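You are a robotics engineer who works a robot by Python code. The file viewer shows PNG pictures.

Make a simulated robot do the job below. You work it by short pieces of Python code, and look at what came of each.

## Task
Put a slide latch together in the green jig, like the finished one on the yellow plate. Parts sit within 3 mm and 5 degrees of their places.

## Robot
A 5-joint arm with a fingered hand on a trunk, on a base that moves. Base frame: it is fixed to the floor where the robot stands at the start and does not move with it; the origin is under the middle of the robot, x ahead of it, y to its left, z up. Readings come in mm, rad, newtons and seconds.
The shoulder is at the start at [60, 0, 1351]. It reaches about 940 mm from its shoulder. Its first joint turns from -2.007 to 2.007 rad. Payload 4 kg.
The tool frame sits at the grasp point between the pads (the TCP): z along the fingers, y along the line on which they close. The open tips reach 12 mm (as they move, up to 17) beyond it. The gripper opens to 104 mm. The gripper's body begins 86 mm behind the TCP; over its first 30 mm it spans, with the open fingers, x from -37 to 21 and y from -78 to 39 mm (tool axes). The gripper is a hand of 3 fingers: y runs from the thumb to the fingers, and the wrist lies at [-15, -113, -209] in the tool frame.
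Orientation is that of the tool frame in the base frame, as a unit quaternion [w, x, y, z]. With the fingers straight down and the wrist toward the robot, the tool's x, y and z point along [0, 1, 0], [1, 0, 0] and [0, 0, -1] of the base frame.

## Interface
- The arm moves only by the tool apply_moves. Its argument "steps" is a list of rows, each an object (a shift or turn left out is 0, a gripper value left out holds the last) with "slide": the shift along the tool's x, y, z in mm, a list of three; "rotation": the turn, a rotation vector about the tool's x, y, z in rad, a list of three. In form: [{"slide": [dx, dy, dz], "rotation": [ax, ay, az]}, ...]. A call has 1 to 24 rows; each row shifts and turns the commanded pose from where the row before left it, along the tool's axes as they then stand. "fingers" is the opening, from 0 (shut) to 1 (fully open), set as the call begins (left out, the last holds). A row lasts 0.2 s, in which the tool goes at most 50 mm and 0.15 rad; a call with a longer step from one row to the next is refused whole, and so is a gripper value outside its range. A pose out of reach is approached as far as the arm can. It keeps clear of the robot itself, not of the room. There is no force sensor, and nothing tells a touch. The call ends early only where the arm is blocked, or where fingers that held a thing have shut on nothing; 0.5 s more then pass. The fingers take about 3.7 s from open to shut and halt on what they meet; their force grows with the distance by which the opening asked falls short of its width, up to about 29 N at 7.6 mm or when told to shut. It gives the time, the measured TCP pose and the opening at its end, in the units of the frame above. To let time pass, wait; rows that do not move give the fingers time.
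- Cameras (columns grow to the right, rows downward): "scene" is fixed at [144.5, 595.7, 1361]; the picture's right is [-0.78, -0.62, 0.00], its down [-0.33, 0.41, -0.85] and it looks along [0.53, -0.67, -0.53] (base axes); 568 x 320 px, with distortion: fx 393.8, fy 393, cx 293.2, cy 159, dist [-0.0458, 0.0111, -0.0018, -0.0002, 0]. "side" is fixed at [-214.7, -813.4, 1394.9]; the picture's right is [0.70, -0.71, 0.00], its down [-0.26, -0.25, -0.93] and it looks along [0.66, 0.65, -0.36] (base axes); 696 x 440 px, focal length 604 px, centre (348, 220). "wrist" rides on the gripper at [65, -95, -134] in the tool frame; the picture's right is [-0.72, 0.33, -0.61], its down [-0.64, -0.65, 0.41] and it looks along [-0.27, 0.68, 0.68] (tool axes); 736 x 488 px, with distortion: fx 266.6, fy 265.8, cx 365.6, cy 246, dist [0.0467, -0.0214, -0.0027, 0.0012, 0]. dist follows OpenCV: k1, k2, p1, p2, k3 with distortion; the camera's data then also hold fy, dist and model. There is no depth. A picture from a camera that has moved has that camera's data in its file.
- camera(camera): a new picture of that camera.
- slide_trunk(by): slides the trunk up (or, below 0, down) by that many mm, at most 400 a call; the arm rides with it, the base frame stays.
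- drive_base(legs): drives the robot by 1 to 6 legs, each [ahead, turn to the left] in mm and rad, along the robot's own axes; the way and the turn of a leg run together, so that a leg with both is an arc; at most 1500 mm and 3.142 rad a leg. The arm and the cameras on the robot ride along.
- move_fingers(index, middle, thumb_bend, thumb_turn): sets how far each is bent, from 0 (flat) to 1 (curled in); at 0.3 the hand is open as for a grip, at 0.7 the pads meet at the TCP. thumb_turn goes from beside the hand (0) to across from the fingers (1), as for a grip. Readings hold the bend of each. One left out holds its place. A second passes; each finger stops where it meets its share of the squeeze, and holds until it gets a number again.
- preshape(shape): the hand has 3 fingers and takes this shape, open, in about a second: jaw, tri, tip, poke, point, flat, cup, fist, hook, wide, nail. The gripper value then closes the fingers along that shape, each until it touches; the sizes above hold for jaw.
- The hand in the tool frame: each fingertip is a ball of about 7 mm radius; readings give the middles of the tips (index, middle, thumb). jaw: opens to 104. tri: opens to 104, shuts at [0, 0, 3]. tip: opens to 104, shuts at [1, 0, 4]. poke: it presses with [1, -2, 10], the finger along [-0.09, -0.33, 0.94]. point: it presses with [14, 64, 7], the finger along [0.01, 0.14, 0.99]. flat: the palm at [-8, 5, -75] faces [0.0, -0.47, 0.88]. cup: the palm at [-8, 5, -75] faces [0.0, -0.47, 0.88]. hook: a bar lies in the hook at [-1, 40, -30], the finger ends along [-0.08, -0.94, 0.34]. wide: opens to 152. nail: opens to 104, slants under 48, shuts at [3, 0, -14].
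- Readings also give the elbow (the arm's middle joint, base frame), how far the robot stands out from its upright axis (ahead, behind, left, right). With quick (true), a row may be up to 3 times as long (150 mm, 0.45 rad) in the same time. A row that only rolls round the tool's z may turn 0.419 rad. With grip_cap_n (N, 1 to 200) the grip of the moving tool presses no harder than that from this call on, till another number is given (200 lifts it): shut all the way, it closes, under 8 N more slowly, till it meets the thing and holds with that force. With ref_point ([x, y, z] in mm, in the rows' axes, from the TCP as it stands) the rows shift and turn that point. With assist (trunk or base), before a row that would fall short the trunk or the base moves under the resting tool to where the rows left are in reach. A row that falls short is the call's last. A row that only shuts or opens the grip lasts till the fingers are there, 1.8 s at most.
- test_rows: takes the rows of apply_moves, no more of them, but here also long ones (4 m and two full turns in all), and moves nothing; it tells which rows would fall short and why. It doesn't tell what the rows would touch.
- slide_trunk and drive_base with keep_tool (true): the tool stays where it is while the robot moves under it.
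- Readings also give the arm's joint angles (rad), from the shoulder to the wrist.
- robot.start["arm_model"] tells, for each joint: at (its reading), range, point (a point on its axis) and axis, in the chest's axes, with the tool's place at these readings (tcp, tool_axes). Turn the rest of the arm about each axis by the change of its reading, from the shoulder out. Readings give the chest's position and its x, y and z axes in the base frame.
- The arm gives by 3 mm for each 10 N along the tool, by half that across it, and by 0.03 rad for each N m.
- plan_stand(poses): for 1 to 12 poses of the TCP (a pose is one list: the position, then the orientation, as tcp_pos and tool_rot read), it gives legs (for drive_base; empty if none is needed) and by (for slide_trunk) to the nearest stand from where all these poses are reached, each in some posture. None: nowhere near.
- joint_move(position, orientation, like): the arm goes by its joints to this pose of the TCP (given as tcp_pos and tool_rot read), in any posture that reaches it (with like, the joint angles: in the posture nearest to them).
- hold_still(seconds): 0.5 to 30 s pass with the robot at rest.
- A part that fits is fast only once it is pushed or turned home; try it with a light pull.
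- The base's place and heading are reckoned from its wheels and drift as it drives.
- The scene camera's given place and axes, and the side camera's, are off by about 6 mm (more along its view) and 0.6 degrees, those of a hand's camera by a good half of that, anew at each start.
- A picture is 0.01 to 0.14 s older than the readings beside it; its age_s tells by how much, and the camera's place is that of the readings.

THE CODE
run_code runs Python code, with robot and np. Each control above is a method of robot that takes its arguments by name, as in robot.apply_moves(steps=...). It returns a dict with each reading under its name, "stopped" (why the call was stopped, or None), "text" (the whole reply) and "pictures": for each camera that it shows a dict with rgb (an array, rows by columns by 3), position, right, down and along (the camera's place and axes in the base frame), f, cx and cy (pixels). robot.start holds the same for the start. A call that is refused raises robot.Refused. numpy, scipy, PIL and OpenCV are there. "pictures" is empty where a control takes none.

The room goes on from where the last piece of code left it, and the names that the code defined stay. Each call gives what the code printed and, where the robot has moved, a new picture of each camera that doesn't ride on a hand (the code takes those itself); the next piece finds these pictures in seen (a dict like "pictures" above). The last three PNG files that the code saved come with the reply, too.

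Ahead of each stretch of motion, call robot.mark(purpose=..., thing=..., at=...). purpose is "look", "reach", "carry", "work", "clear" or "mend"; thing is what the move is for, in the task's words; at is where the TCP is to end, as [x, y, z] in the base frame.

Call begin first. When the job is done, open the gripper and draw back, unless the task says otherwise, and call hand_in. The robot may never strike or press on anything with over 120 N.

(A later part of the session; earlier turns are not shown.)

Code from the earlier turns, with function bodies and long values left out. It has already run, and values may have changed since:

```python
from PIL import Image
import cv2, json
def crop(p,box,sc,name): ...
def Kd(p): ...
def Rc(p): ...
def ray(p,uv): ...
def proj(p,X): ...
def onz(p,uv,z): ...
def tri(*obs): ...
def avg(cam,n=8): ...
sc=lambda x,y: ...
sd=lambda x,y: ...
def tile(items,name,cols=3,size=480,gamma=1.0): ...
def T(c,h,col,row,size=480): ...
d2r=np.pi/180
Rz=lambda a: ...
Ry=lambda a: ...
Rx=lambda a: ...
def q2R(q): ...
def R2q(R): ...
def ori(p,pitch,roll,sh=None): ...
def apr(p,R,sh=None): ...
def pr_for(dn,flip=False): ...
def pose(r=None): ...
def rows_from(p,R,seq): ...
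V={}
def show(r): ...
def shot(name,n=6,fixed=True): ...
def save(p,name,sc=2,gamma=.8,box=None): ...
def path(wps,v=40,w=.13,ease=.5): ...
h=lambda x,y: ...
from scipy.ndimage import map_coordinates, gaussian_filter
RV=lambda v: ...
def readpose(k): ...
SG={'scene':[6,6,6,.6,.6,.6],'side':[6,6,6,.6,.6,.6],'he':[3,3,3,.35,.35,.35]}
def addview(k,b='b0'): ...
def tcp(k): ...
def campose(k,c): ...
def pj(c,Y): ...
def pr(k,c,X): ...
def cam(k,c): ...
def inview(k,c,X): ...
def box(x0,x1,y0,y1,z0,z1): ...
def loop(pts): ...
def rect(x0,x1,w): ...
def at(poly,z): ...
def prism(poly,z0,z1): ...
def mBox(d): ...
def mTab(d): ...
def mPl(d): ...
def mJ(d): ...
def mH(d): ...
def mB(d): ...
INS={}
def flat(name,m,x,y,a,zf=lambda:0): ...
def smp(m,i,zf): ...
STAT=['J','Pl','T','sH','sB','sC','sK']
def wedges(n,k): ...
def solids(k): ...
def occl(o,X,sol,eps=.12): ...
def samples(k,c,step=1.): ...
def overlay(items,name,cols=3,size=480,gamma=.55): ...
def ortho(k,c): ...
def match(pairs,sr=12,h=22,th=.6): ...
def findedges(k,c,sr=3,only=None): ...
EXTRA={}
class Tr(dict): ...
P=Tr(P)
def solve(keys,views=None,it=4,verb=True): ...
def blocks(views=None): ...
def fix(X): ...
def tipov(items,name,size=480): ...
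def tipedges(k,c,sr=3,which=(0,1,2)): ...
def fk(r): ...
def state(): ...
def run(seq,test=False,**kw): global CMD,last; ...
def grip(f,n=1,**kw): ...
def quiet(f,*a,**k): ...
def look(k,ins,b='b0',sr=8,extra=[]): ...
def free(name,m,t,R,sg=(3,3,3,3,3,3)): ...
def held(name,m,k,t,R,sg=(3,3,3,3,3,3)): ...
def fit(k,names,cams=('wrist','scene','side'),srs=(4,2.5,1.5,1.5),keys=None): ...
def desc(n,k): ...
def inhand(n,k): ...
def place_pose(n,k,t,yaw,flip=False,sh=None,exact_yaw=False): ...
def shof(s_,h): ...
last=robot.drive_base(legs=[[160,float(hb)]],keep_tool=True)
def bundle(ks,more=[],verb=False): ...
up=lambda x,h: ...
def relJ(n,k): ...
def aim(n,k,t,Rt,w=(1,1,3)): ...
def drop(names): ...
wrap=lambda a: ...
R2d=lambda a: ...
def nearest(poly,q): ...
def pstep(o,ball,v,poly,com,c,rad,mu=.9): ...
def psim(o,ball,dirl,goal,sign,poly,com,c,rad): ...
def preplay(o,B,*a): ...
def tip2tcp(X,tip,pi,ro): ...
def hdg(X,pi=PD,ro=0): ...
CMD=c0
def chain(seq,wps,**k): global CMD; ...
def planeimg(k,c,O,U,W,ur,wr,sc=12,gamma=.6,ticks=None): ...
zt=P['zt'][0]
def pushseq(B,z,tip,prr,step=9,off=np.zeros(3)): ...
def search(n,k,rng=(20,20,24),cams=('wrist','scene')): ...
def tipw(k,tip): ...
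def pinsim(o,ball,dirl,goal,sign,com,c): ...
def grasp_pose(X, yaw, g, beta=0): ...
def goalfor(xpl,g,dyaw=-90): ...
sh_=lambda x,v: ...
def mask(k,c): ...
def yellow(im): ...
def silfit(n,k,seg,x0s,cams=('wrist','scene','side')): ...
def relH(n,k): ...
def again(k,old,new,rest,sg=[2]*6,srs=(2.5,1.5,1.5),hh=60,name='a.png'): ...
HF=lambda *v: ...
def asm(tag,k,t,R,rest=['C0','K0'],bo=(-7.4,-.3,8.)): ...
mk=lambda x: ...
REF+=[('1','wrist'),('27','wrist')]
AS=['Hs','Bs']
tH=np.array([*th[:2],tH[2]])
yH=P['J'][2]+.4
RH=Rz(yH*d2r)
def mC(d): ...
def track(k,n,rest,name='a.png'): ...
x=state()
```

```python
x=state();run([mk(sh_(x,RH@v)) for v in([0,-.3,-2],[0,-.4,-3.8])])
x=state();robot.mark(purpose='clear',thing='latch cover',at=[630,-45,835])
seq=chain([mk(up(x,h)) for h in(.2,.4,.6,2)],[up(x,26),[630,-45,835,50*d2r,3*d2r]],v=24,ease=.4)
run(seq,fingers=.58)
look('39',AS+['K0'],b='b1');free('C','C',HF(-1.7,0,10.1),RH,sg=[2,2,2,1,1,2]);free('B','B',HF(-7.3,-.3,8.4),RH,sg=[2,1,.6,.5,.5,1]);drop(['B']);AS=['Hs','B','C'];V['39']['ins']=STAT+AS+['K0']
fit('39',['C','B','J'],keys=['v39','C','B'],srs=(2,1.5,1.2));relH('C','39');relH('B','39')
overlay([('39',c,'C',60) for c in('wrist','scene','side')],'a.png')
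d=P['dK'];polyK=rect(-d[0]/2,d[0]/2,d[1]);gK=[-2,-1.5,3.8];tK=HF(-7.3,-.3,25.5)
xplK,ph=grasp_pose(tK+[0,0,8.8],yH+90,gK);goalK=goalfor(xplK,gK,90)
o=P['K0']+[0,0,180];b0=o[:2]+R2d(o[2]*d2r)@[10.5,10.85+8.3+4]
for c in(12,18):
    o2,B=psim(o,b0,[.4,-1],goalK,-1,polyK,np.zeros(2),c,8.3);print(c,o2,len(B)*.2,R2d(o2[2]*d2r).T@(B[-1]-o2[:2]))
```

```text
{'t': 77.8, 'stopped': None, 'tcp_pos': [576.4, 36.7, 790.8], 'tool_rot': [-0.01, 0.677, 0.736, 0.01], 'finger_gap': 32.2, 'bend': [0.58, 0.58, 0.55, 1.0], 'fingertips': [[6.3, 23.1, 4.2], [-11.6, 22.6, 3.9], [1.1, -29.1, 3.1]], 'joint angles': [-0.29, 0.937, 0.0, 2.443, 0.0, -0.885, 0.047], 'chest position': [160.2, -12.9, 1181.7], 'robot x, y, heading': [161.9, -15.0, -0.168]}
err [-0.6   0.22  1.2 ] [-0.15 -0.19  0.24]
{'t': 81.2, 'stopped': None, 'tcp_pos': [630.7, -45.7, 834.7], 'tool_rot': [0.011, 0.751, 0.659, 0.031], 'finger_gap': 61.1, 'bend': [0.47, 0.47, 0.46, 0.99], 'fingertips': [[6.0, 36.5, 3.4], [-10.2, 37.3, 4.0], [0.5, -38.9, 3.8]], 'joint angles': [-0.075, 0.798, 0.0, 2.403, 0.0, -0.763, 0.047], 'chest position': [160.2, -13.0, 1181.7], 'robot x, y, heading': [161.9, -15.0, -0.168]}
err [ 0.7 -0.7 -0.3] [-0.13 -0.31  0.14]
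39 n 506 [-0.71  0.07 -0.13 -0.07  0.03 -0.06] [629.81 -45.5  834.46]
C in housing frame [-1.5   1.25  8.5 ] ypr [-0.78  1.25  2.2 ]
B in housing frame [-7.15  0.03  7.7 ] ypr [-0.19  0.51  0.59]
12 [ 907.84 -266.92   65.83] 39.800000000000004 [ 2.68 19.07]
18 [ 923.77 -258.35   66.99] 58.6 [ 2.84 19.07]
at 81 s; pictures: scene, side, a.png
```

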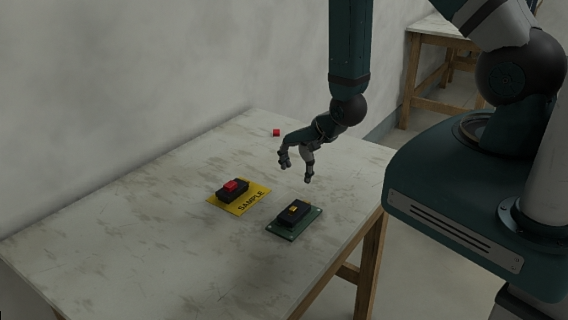

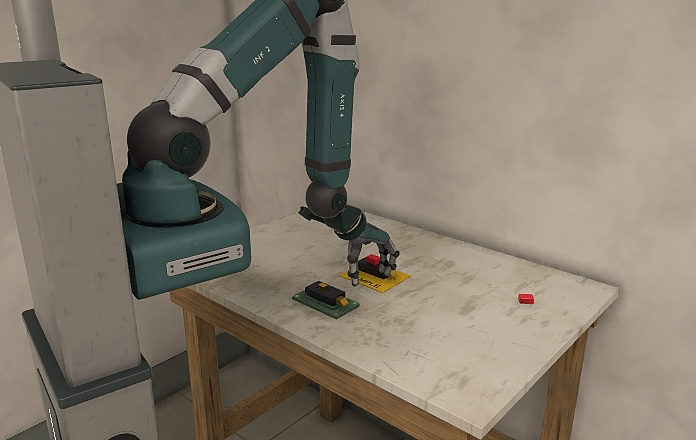

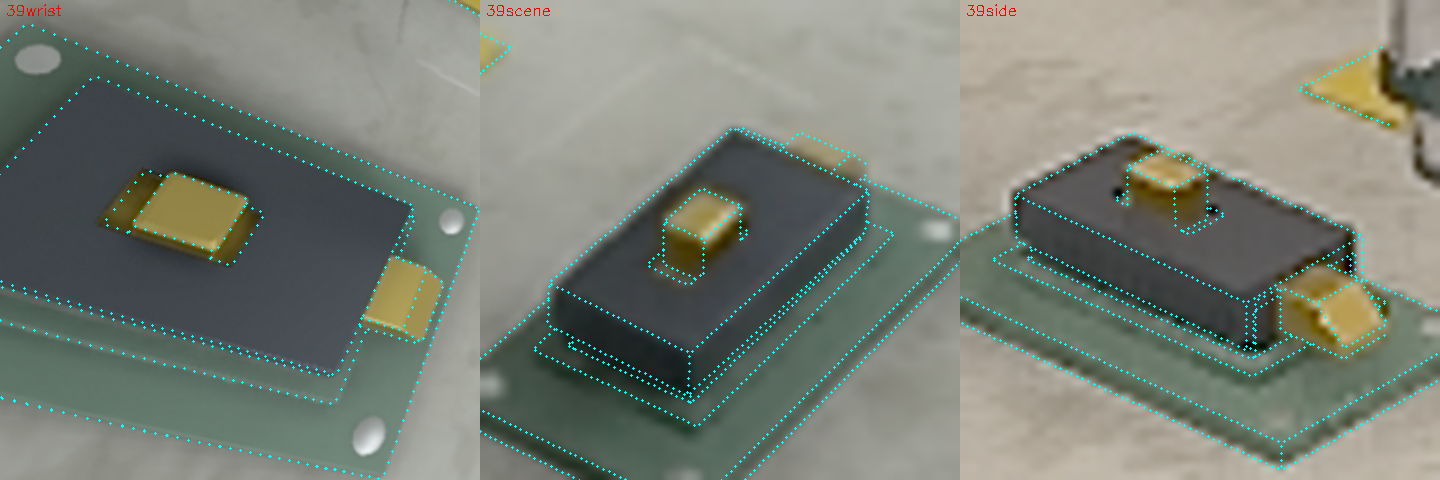

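```python
SG['C']=[2,2,2,.1,.1,2];SG['B']=[2,1,.6,.1,.1,1];fit('39',['C','B','J'],keys=['v39','C','B'],srs=(1.5,1.2));relH('C','39');relH('B','39')
REF+=[('28','wrist'),('39','wrist')];tip=np.array([.3,-38.6,3.2]);prK=(49*d2r,3*d2r)
xh=tip2tcp(np.array([*b0,zt+10]),tip,*prK)
robot.mark(purpose='reach',thing='red knob',at=[float(v) for v in xh[:3]])
run(path([sh_(xh,[-40,30,34]),up(xh,13)],v=38))
look('40',AS+['K0'],b='b1');drop(['K0']);flat('K1','K',*o);V['40']['ins']=STAT+AS+['K1'];V['39']['ins']=STAT+AS+['K1'];V['31']['ins']=STAT+['C2','K1']
for sr in(2,1.5):
    for k,c in(('40','wrist'),('39','side'),('39','scene'),('31','wrist')):findedges(k,c,sr,only=['K1'])
    solve(['K1'],['40','39','31'],verb=False)
o=P['K1'].copy();bw=tipw('40',tip);off=tcp('40')[0]-CMD[0];q=R2d(o[2]*d2r).T@(bw[:2]-o[:2]);print(o,q,bw[2]-zt,off)
overlay([('40','wrist','K1',40),('31','wrist','K1',30),('40','side','K1',40)],'a.png')
```

```text
C in housing frame [-1.43  1.15  8.58] ypr [-1.11  0.05  0.04]
B in housing frame [-7.06 -0.11  7.26] ypr [-0.15  0.08  0.03]
{'t': 83.9, 'stopped': None, 'tcp_pos': [894.8, -294.1, 790.7], 'tool_rot': [0.02, 0.845, 0.533, 0.033], 'finger_gap': 61.1, 'bend': [0.47, 0.47, 0.46, 0.99], 'fingertips': [[6.0, 36.5, 3.4], [-10.2, 37.3, 4.0], [0.5, -38.9, 3.8]], 'joint angles': [0.234, 1.314, 0.0, 1.107, 0.0, 0.005, 0.054], 'chest position': [160.2, -13.1, 1181.7], 'robot x, y, heading': [161.9, -15.0, -0.168]}
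err [ 0.01 -0.82  1.71] [ 0.01  0.   -0.15]
40 n 99 [ 0.16  0.93 -0.33  0.07  0.05  0.03] [ 896.   -292.68  790.46]
[ 883.96 -269.14  128.86] [ 8.8  21.63] 24.51372546014386 [1.2  0.6  1.48]
at 84 s; pictures: scene, side, a.png
```

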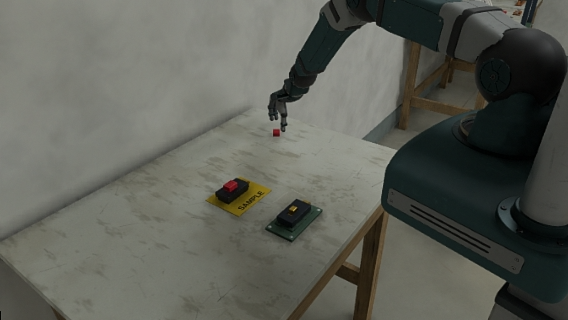

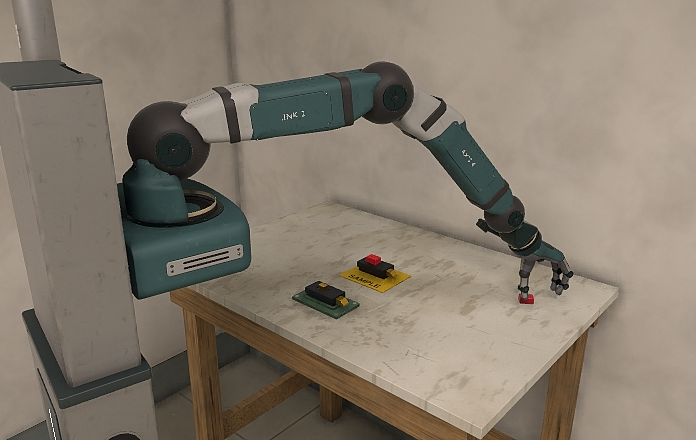

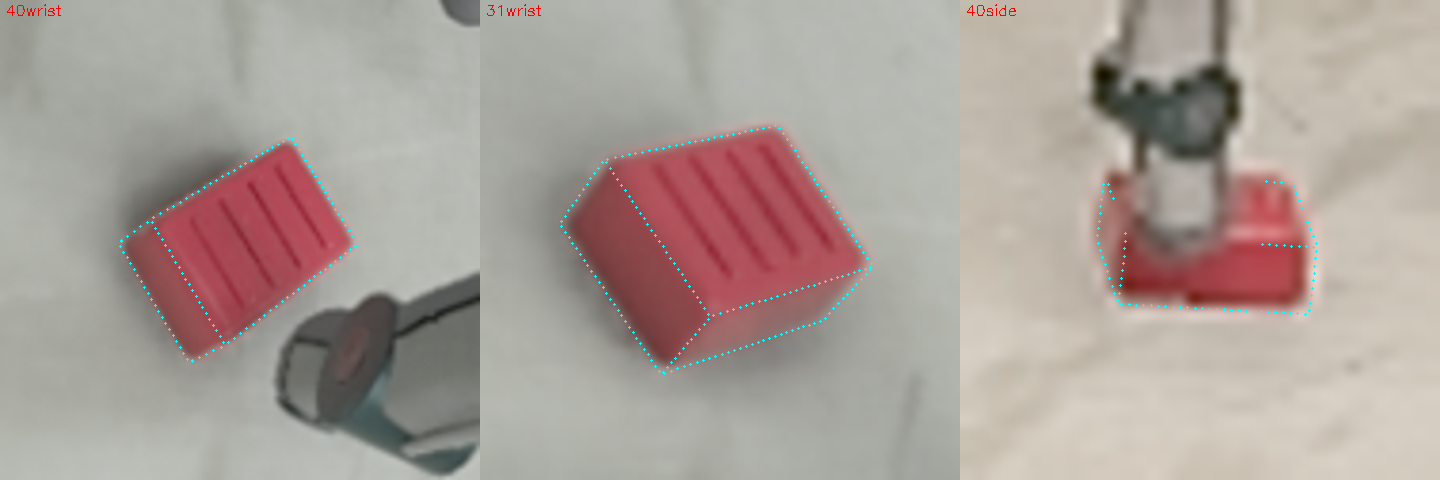

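```python
polyK=rect(-14.6,14.6,21.2);b0=o[:2]+R2d(o[2]*d2r)@[11.5,22.5]
o2,B=psim(o,b0,[.45,-1],lambda q:90,-1,polyK,np.zeros(2),16.5,8.5)
seq=path([tip2tcp(np.array([*b0,zt+10.4])-off,tip,*prK)],v=8,ease=1)+pushseq(B,zt+10.1,tip,prK,step=6,off=off)
robot.mark(purpose='work',thing='red knob',at=[float(v) for v in seq[-1][0]])
run(seq);flat('K2','K',*o2);look('41',AS+['K2'],b='b1');search('K2','41',(8,8,21),cams=('wrist','side'));fit('41',['K2'],srs=(2,1.5));print(o2,P['K2'],goalK(P['K2']))
for c in(12,15,18,21):print(c,preplay(o,B,polyK,np.zeros(2),c,8.5))
o=P['K2'].copy();bw=tipw('41',tip);q=R2d(o[2]*d2r).T@(bw[:2]-o[:2]);print(q,bw[2]-zt)
overlay([('41',c,'K2',40) for c in('wrist','scene','side')],'a.png')
```

```text
{'t': 85.7, 'stopped': None, 'tcp_pos': [911.7, -271.9, 775.6], 'tool_rot': [0.019, 0.835, 0.549, 0.033], 'finger_gap': 61.1, 'bend': [0.47, 0.47, 0.46, 0.99], 'fingertips': [[6.0, 36.5, 3.4], [-10.2, 37.3, 4.0], [0.5, -38.9, 3.8]], 'joint angles': [0.197, 1.372, 0.0, 1.031, 0.0, 0.021, 0.052], 'chest position': [160.1, -13.0, 1181.7], 'robot x, y, heading': [161.9, -15.0, -0.168]}
err [-0.62 -1.42  0.99] [ 0.02  0.06 -0.16]
41 n 111 [-0.06  1.28 -0.67  0.03 -0.04  0.01] [ 912.17 -269.7   774.78]
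[ 897.53 -261.76   89.86] [ 897.81 -262.79   99.25] 66.0239101711979
12 [ 895.47 -264.41   74.24]
15 [ 896.95 -262.58   85.36]
18 [ 898.03 -261.02   93.78]
21 [ 898.82 -259.72  100.2 ]
[11.84 18.98] 8.793726001674713
at 86 s; pictures: scene, side, a.png
```

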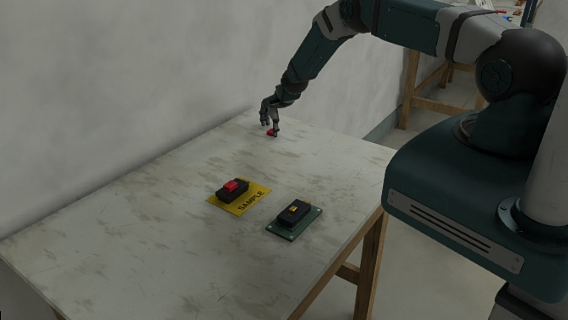

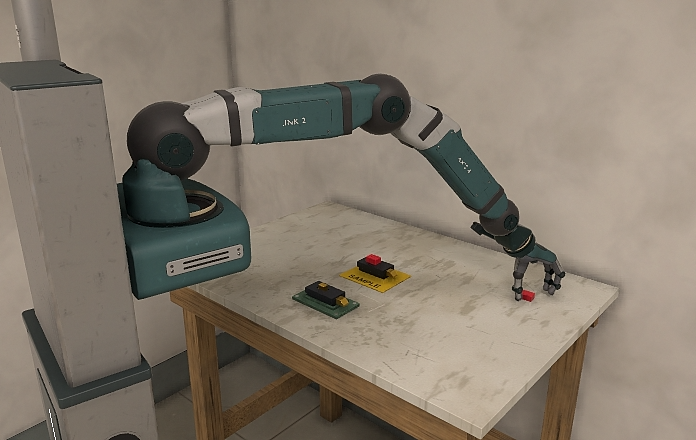

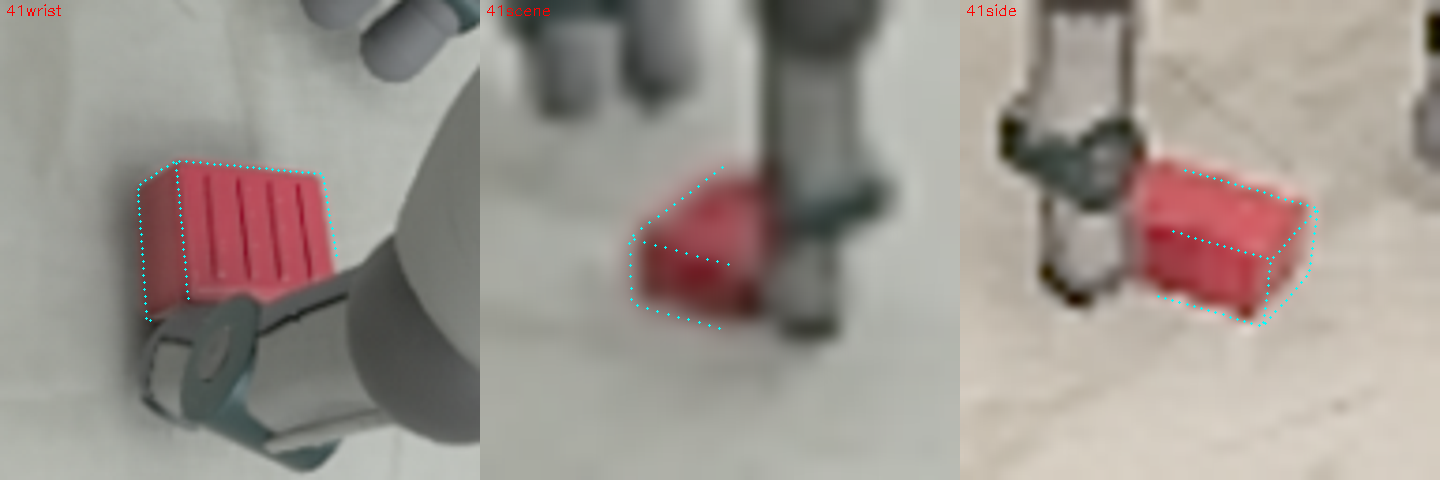

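```python
best=min(((np.linalg.norm((preplay(P['K1'],B,polyK,np.zeros(2),c,8.5,mu)-o)*[1,1,.7]),c,mu) for c in np.arange(13,23,1.) for mu in(.1,.2,.3,.4,.5,.9)));print(best)
cK=best[1];o2,B=psim(o,bw[:2],[.3,-1],lambda q:goalK(q)+2.5,-1,polyK,np.zeros(2),cK,q[1]-10.6);print(o2,len(B)*.2)
off=tcp('41')[0]-CMD[0];seq=pushseq(B,zt+9.6,tip,prK,step=6,off=off);robot.mark(purpose='work',thing='red knob',at=[float(v) for v in seq[-1][0]])
run(seq);flat('K3','K',*o2);look('42',AS+['K3'],b='b1');search('K3','42',(6,6,12),cams=('wrist','side'));fit('42',['K3'],srs=(2,1.5));print(o2,P['K3'],goalK(P['K3']))
o=P['K3'].copy();bw=tipw('42',tip);q=R2d(o[2]*d2r).T@(bw[:2]-o[:2]);print(q,bw[2]-zt)
overlay([('42',c,'K3',40) for c in('wrist','scene','side')],'a.png')
```

```text
(np.float64(2.0307091530563737), np.float64(20.0), 0.1)
[ 917.63 -263.23   68.89] 26.6
{'t': 87.2, 'stopped': None, 'tcp_pos': [938.4, -264.9, 776.7], 'tool_rot': [0.018, 0.83, 0.557, 0.034], 'finger_gap': 61.0, 'bend': [0.47, 0.47, 0.46, 0.99], 'fingertips': [[6.0, 36.5, 3.4], [-10.2, 37.3, 4.0], [-0.5, -38.1, 2.7]], 'joint angles': [0.176, 1.449, 0.0, 0.855, 0.0, 0.122, 0.056], 'chest position': [160.2, -13.0, 1181.7], 'robot x, y, heading': [161.9, -15.0, -0.168]}
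err [0.12 0.12 1.29] [ 0.14  0.03 -0.15]
42 n 92 [-0.01  0.94  0.04  0.03  0.01 -0.01] [ 938.52 -263.18  776.43]
[ 917.63 -263.23   68.89] [ 918.49 -262.86   64.39] 66.58338289480982
[ 6.55 20.06] 10.523102610628825
at 87 s; pictures: scene, side, a.png
```

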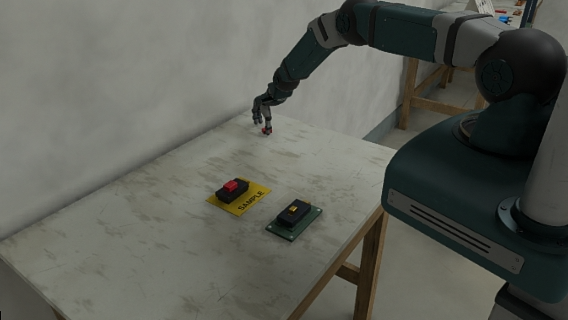

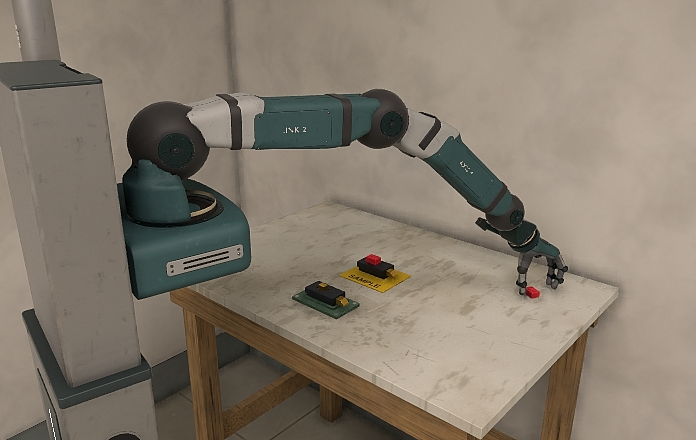

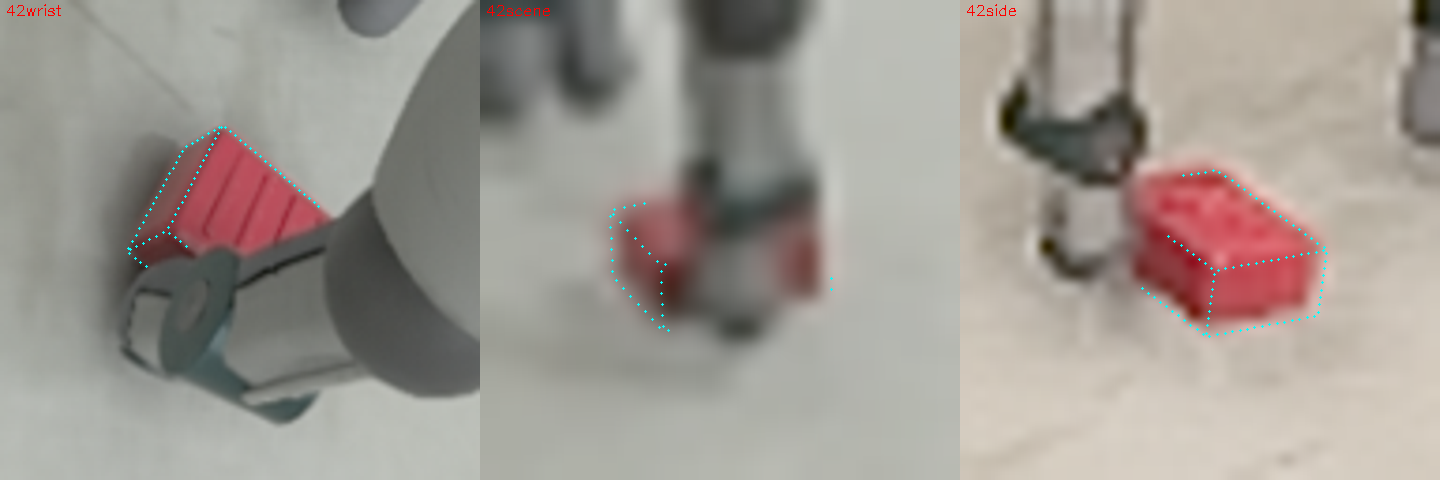

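```python
Rb=Rz(o[2]*d2r);xg,ph=grasp_pose([*o[:2],zt+8.8],o[2]+1.5-90,gK);print(xg,ph);off=tcp('42')[0]-CMD[0];xg=sh_(xg,-off*[.6,.8,.6])
x=state();robot.mark(purpose='reach',thing='red knob',at=[float(v) for v in xg[:3]])
run(path([up(xg,.5)],v=8,w=.05))
look('43',AS+['K3'],b='b1');drop(['K3']);fit('43',['K3'],srs=(2.5,1.5));t,R=INS['K3'][1]('43');ft=np.array([R.T@(tipw('43',np.array(f))-t) for f in last['fingertips']]);print(P['K3'],ft)
g=R.T@(tipw('43',np.array(gK))-t);print(g)
overlay([('43',c,'K3',40) for c in('wrist','scene','side')],'a.png')
```

```text
[ 920.59 -261.83  772.84    0.92    0.09] -3.028917506464484
{'t': 88.4, 'stopped': None, 'tcp_pos': [921.6, -263.8, 772.7], 'tool_rot': [-0.014, 0.841, 0.541, 0.022], 'finger_gap': 60.9, 'bend': [0.47, 0.47, 0.46, 0.99], 'fingertips': [[6.0, 36.5, 3.4], [-10.2, 37.3, 4.0], [-0.5, -38.1, 2.7]], 'joint angles': [0.185, 1.424, 0.0, 0.894, 0.0, 0.178, 0.089], 'chest position': [160.2, -13.0, 1181.7], 'robot x, y, heading': [161.9, -15.0, -0.168]}
err [ 1.15 -0.5  -0.03] [-0.04  0.   -0.27]
43 n 108 [ 0.26  0.52  0.7   0.06 -0.02  0.08] [ 921.95 -262.69  773.6 ]
[ 919.01 -262.78   64.62] [[  8.21 -38.99  10.37]
 [ -7.92 -40.1    8.91]
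 [  0.25  35.47  10.74]]
[-0.49 -1.15  9.56]
at 88 s; pictures: scene, side, a.png
```

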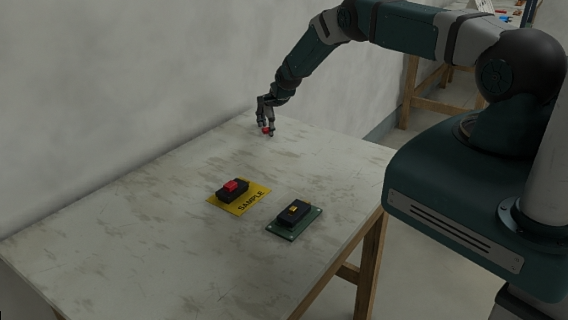

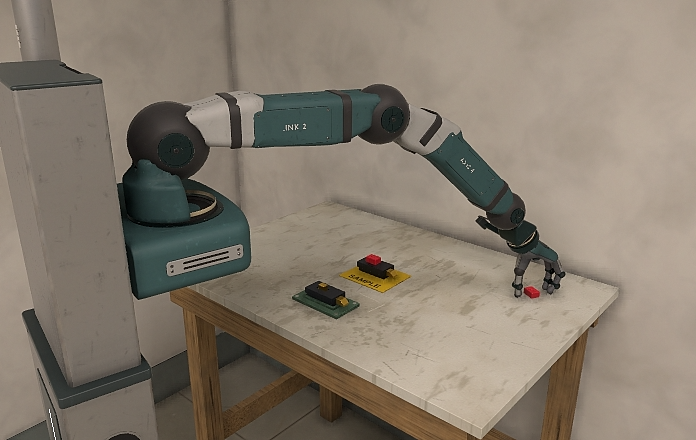

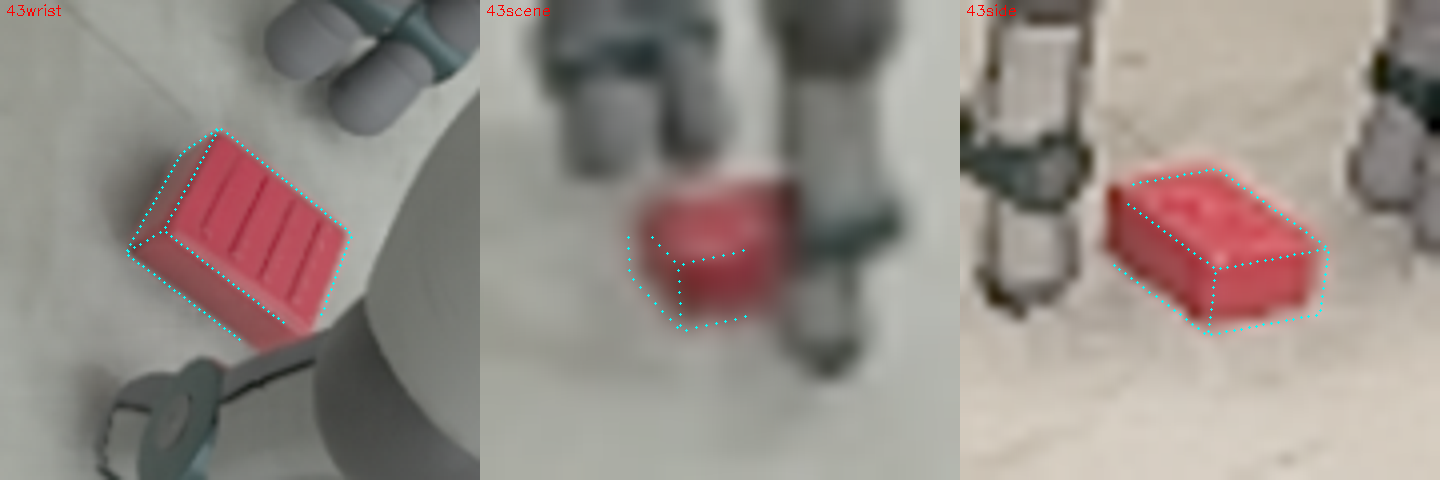

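```python
x=sh_(state(),R@[0,1.0,-.9]);run([mk(x)]*4,fingers=0,grip_cap_n=16)
look('44',AS+['K3'],b='b1')
from scipy.ndimage import spline_filter
def luma(k,c,cw=.3):
    im=V[k][c]['rgb'];Y=im@[.299,.587,.114];V[k][c]['sp']=[spline_filter(a).astype(np.float32) for a in(Y*1.73,(im[...,0]-Y)*cw,(im[...,2]-Y)*cw)]
drop(['K0','K1','K2','K3','sK']);obs=[('31','K1','wrist'),('40','K1','wrist'),('39','K1','side'),('39','K1','scene'),('41','K2','wrist'),('41','K2','side'),('43','K3','wrist'),('43','K3','side'),('43','K3','scene'),('42','K3','wrist'),('39','sK','wrist'),('27','sK','wrist'),('7','sK','wrist'),('2','sK','wrist'),('0','sK','side'),('0','sK','scene')]
for sr in(2,1.5,1.5):
    for k,n,c in obs:luma(k,c);findedges(k,c,sr,only=[n])
    solve(['K1','K2','K3','dK','sam'],verb=False,it=2)
print(P['dK'],P['K3'],P['sam'])
held('K4','K','44',*INS['K3'][1]('44'),sg=(2,2,.5,2,2,3));V['44']['ins']=STAT+AS+['K4']
for c in('wrist','scene','side'):luma('44',c)
fit('44',['K4']);t,R=desc('K4','44');print([R.T@(tipw('44',np.array(f))-t) for f in last['fingertips']])
overlay([('43',c,'K3',30) for c in('wrist','scene','side')]+[('44',c,'K4',30) for c in('wrist','scene','side')],'a.png')
```

```text
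{'t': 90.4, 'stopped': None, 'tcp_pos': [919.9, -261.5, 772.1], 'tool_rot': [-0.014, 0.839, 0.544, 0.022], 'finger_gap': 16.8, 'bend': [0.65, 0.65, 0.63, 1.0], 'fingertips': [[6.4, 14.1, 4.3], [-10.3, 15.8, 4.2], [-0.1, -18.2, 2.6]], 'joint angles': [0.183, 1.421, 0.0, 0.904, 0.0, 0.168, 0.086], 'chest position': [160.1, -13.0, 1181.7], 'robot x, y, heading': [161.9, -15.0, -0.168]}
err [0.36 1.37 0.27] [-0.05 -0.01  0.13]
44 n 115 [ 0.25 -0.43  0.1  -0.01 -0.02 -0.03] [ 920.36 -261.58  772.31]
[28.94 21.38 12.34] [ 918.88 -262.45   65.07] [755.76  50.87 -86.65  -8.35  -0.    -8.02  10.    25.24]
K4 pos [ 918.97 -262.04  760.58] h 0.44 ypr [66.32 -1.5  -1.  ]
[array([  7.7 , -15.37,   7.31]), array([ -9.01, -16.95,   6.95]), array([ 1.38, 16.94,  9.38])]
at 90 s; pictures: scene, side, a.png
```

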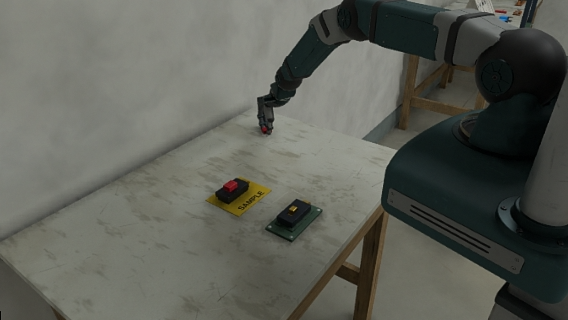

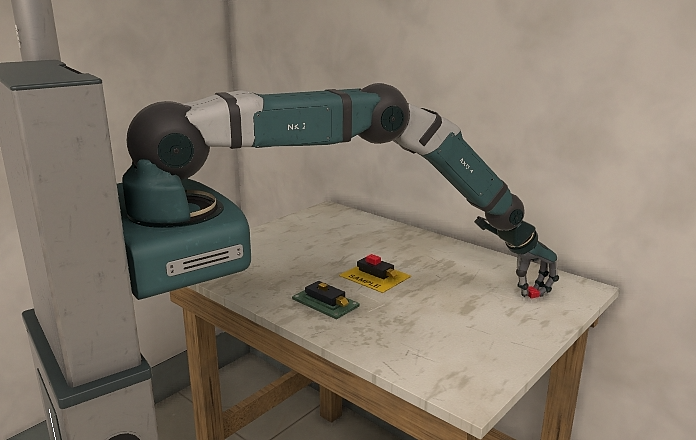

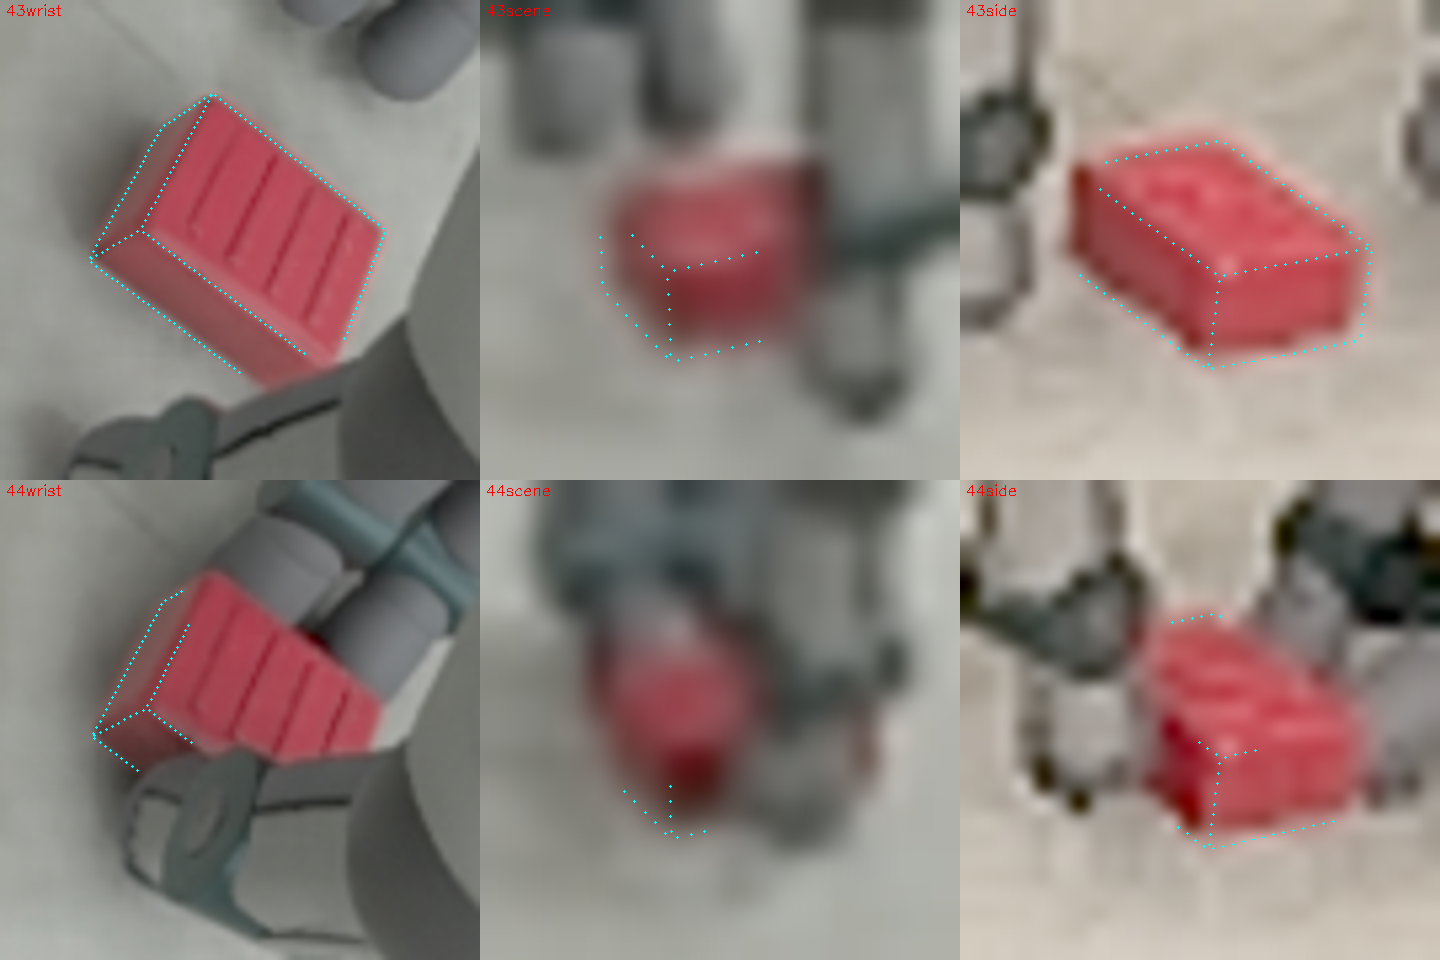

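```python
P['sam'][4]=-1.68
def thumbmask(k):
    r=V[k]['r'];f=r['fingertips'];V[k].pop('mwrist',None);r['fingertips']=[[-20,60,-60],[-20,60,-60],f[2]];mask(k,'wrist');r['fingertips']=f
thumbmask('44');luma('44','wrist',.7);fit('44',['K4'],cams=('wrist',),srs=(1.5,1.5));desc('K4','44')
tK=HF(-7.1,-.2,25.3);xp,_,ypr=place_pose('K4','44',tK,yH+180,exact_yaw=True);print(ypr);x=state();xp=sh_(xp,[1.4,1.2,-1])
robot.mark(purpose='carry',thing='red knob',at=[float(v) for v in xp[:3]])
seq=path([up(x,14),[830,-200,822,*x[3:]],[610,20,838,*xp[3:]],up(xp,23)],v=38,ease=.3)+[mk(up(xp,20.5)),mk(up(xp,19))]
run(seq)
look('45',AS+['K4'],b='b1');fit('45',['J'],keys=['v45'],srs=(1.5,1.2),cams=('wrist',));relH('K4','45');print('arm err',RH.T@(tcp('45')[0]-CMD[0]));thumbmask('45')
overlay([('45',c,HF(-7,0,38),35) for c in('wrist','scene','side')],'a.png')
tile([(V[k]['wrist'],(358,304),36) for k in('43','44','45')],'b.png',gamma=.6)
```

```text
K4 pos [ 919.17 -261.84  760.55] h 0.41 ypr [67.35 -2.08 -0.9 ]
[94.04 -2.39  0.06]
{'t': 94.1, 'stopped': None, 'tcp_pos': [574.0, 40.0, 821.5], 'tool_rot': [-0.026, 0.69, 0.723, 0.015], 'finger_gap': 15.6, 'bend': [0.64, 0.64, 0.63, 1.0], 'fingertips': [[6.4, 14.1, 4.3], [-10.3, 15.8, 4.2], [0.0, -16.6, 3.0]], 'joint angles': [-0.295, 0.815, 0.0, 2.503, 0.0, -0.808, 0.098], 'chest position': [160.3, -13.0, 1181.7], 'robot x, y, heading': [161.9, -15.0, -0.168]}
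err [-1.95  0.18 -2.07] [ 0.1  -0.11 -0.12]
45 n 640 [-0.31 -0.07  0.39 -0.02 -0.    0.05] [573.84  39.98 822.46]
K4 in housing frame [-8.48 -0.8  42.2 ] ypr [-179.81   -2.4    -0.06]
arm err [-0.28 -2.11 -1.1 ]
at 94 s; pictures: scene, side, a.png, b.png
```

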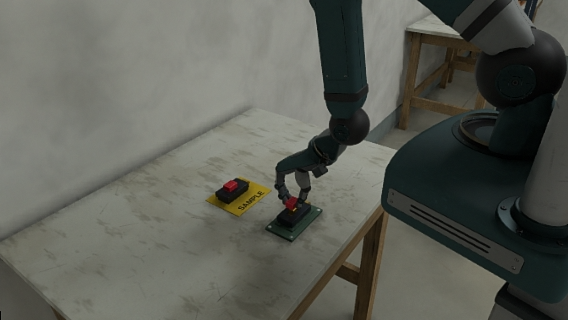

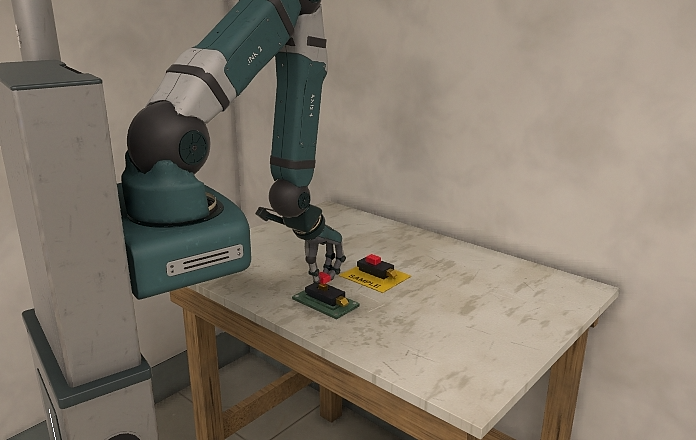

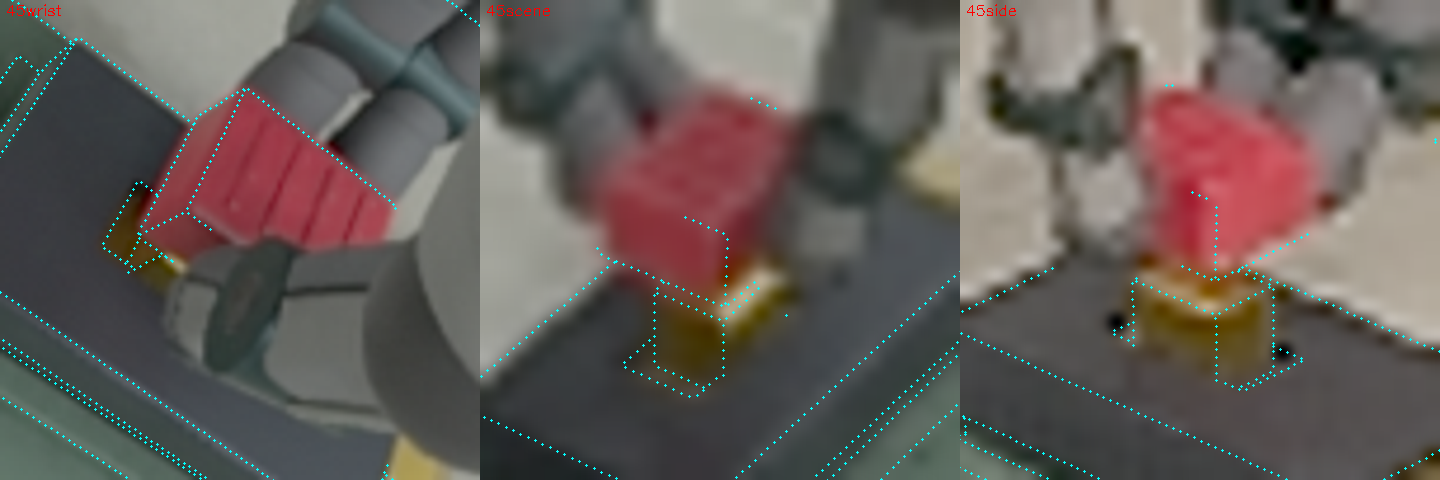

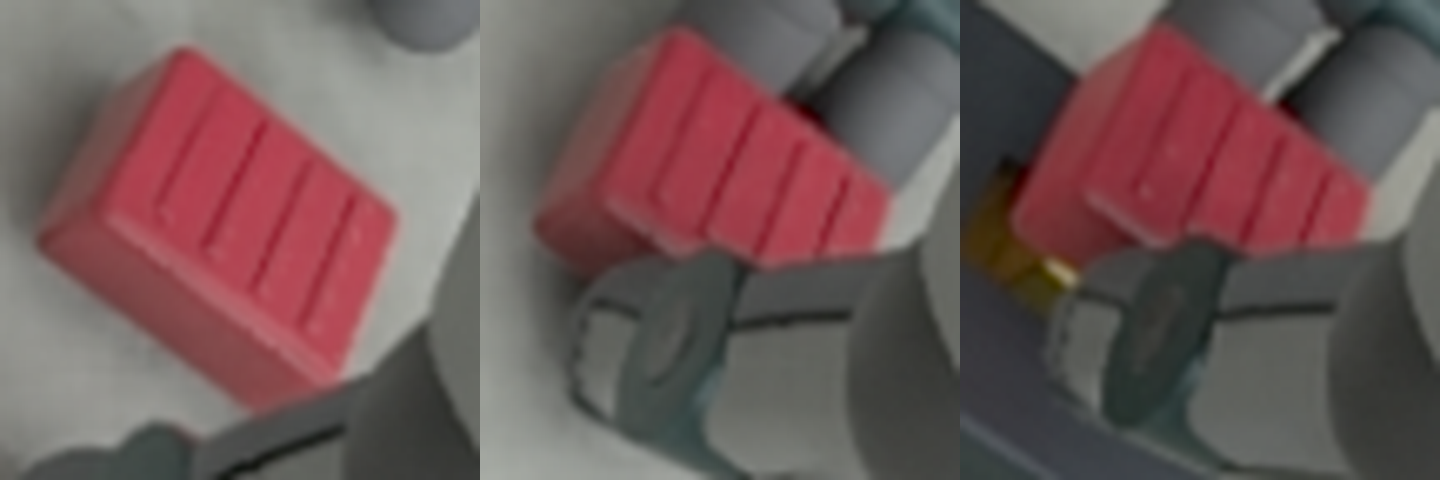

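```python
# photometric tracking of the knob's top face from view 43 (on the table)
def ktrack(k,n,ref=('43','K3')):
    d=P['dK'];u,v=np.meshgrid(np.arange(-11.5,11.6,.4),np.arange(-9,8.1,.5));Lc=np.c_[u.ravel(),v.ravel(),np.full(u.size,d[2])]
    def hp(k):Y=np.log(V[k]['wrist']['rgb']@[.299,.587,.114]+5);return gaussian_filter(Y,.5)
    def smp_(k,n,I):t,R=INS[n][1](k);uv=pr(k,'wrist',Lc@R.T+t);return map_coordinates(I,[uv[:,1],uv[:,0]],order=1).reshape(u.shape)
    t,R=INS[n][1](k);ok=inview(k,'wrist',Lc@R.T+t)[1].reshape(u.shape).astype(float)
    def nm(a):a=(a-gaussian_filter(a*ok,4)/(gaussian_filter(ok,4)+1e-6))*ok;return a/np.sqrt((a*a).sum())
    A=nm(smp_(*ref,hp(ref[0])));I=hp(k)
    return lambda:((nm(smp_(k,n,I))-A)*25).ravel()
EX0=dict(EXTRA);EXTRA.clear()
for k in('43','44','45'):thumbmask(k);luma(k,'wrist',.5)
drop(['K3','K4']);fit('43',['K3'],cams=('wrist',),srs=(1.5,1.2));print(P['K3'])
held('K4','K','44',*INS['K3'][1]('44'),sg=(1,1,.25,1,1,3));EXTRA['ph']=ktrack('44','K4');fit('44',['K4'],cams=('wrist',),srs=(2,1.5,1.2));desc('K4','44');print((EXTRA['ph']()**2).sum())
held('K5','K','45',*INS['K4'][1]('45'),sg=(.5,.7,.35,1,1,2));V['45']['ins']=STAT+AS+['K5'];EXTRA['ph']=ktrack('45','K5');fit('45',['K5'],cams=('wrist',),srs=(1.5,1.2,1.2));print(P['K5'],(EXTRA['ph']()**2).sum());relH('K5','45');EXTRA.clear()
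for k in('39','45'):luma(k,'wrist',.5);findedges(k,'wrist',1.3,only=['B','C','J'])
solve(['B','C','v39','v45'],['39','45'],verb=False);relH('B','45');relH('C','45');relH('K5','45')
def topimg(k,z):
    im=planeimg(k,'wrist',HF(0,0,z),RH[:,0],RH[:,1],(-27,13),(-18,18),sc=12,gamma=.55)
    for (x0,x1,w) in((-15.1,.9,6),):
        for (a,b) in[(xx,yy) for xx in np.arange(x0,x1+.1,1) for yy in(-w,w)]+[(xx,yy) for xx in(x0,x1) for yy in np.arange(-w,w,1)]:cv2.circle(im,(int((a+27)*12),int((18-b)*12)),1,(0,255,255),-1)
    return im
Image.fromarray(np.hstack([topimg('39',32),topimg('45',31.5),topimg('36',31.3)])).save('b.png')
overlay([('45','wrist',HF(-7,0,42),24)],'a.png',cols=1,size=800)
```

```text
[ 919.01 -262.41   64.84]
K4 pos [ 919.43 -262.62  759.93] h -0.21 ypr [66.55  0.68  0.55]
144.55055562804526
[ 0.27  0.18 -0.2   0.77  0.51  0.4 ] 175.56144076773774
K5 in housing frame [-8.11 -0.09 41.78] ypr [179.07  -0.14   2.18]
B in housing frame [-7.08 -0.14  7.16] ypr [-0.17  0.07  0.04]
C in housing frame [-1.32  1.11  8.1 ] ypr [-1.07  0.03  0.06]
K5 in housing frame [-8.12 -0.06 41.79] ypr [179.07  -0.14   2.18]
at 94 s; pictures: b.png, a.png
```

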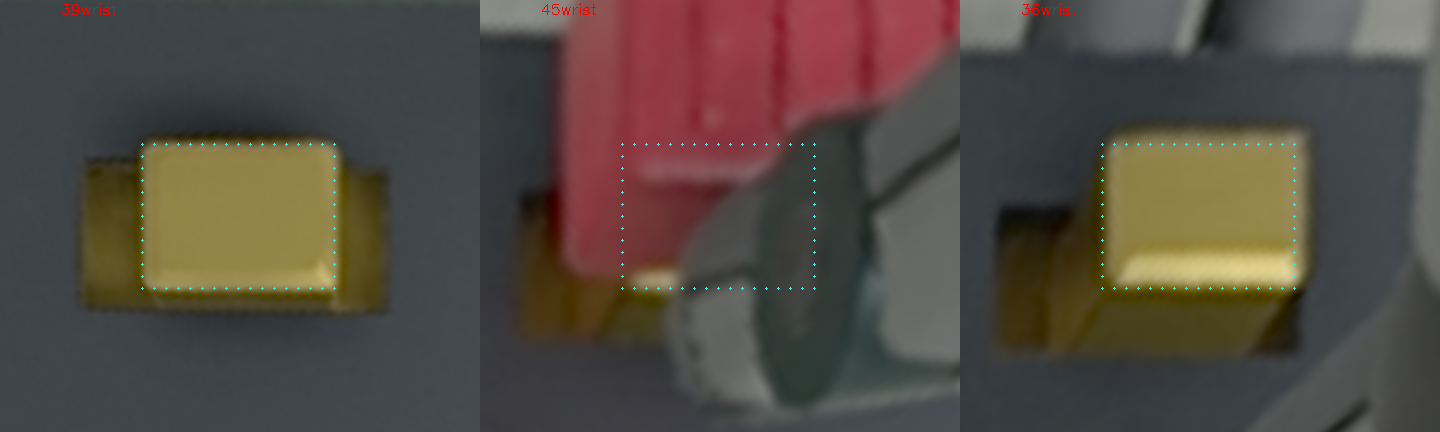

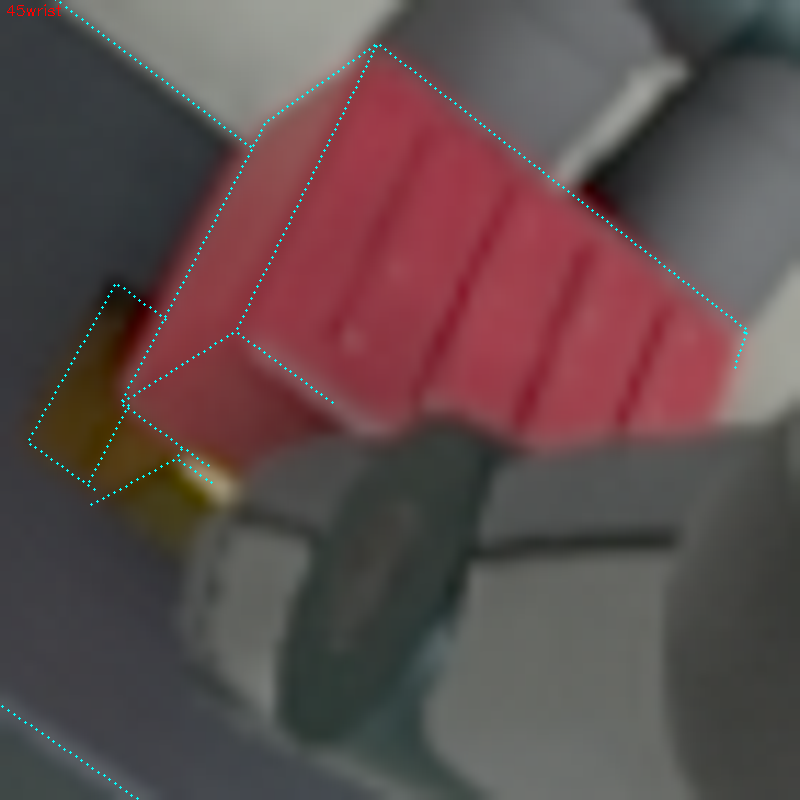

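```python
RK=RH@Rz(np.pi-.4*d2r)@Rx(1*d2r)
x=aim('K5','45',HF(-6.7,.15,34.8),RK,w=(1,.5,2));run(path([x],v=3))
def ktr(k,n='K5'):
    look(k,AS+[n],b='b1');fit(k,['J'],keys=['v'+k],srs=(1.5,1.2),cams=('wrist',));r=relH(n,k);print('arm err',RH.T@(tcp(k)[0]-CMD[0]));thumbmask(k);luma(k,'wrist',.5)
    m='K_'+k;held(m,'K',k,*INS[n][1](k),sg=(.7,.7,.7,2,2,2));V[k]['ins']=STAT+AS+[m];EXTRA['ph']=ktrack(k,m,('45','K5'));solve([m],[k],it=8,verb=False);EXTRA.clear();relH(m,k)
    overlay([(k,c,HF(-7,0,33),35) for c in('wrist','scene','side')],'a.png');return r
ktr('46')
```

```text
aim d [ 0.05 -1.32 -6.99] [-1.15 -0.82] left [-0.    0.27 -0.01]
{'t': 95.4, 'stopped': None, 'tcp_pos': [573.8, 36.6, 815.6], 'tool_rot': [-0.018, 0.687, 0.726, 0.018], 'finger_gap': 15.7, 'bend': [0.64, 0.64, 0.63, 1.0], 'fingertips': [[6.4, 14.1, 4.3], [-10.3, 15.8, 4.2], [0.0, -16.6, 3.0]], 'joint angles': [-0.29, 0.85, 0.0, 2.496, 0.0, -0.853, 0.084], 'chest position': [160.2, -12.9, 1181.7], 'robot x, y, heading': [161.9, -15.0, -0.168]}
err [-2.19 -1.91 -0.98] [ 0.06  0.18 -0.18]
46 n 626 [-0.22  1.    0.09 -0.02 -0.04 -0.07] [573.81  37.69 815.4 ]
K5 in housing frame [-5.75 -0.08 34.73] ypr [179.39   0.27   1.25]
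arm err [ 0.67 -2.25 -1.17]
K_46 in housing frame [-5.88  0.01 34.77] ypr [178.93   0.58   1.54]
at 95 s; pictures: scene, side, a.png
```

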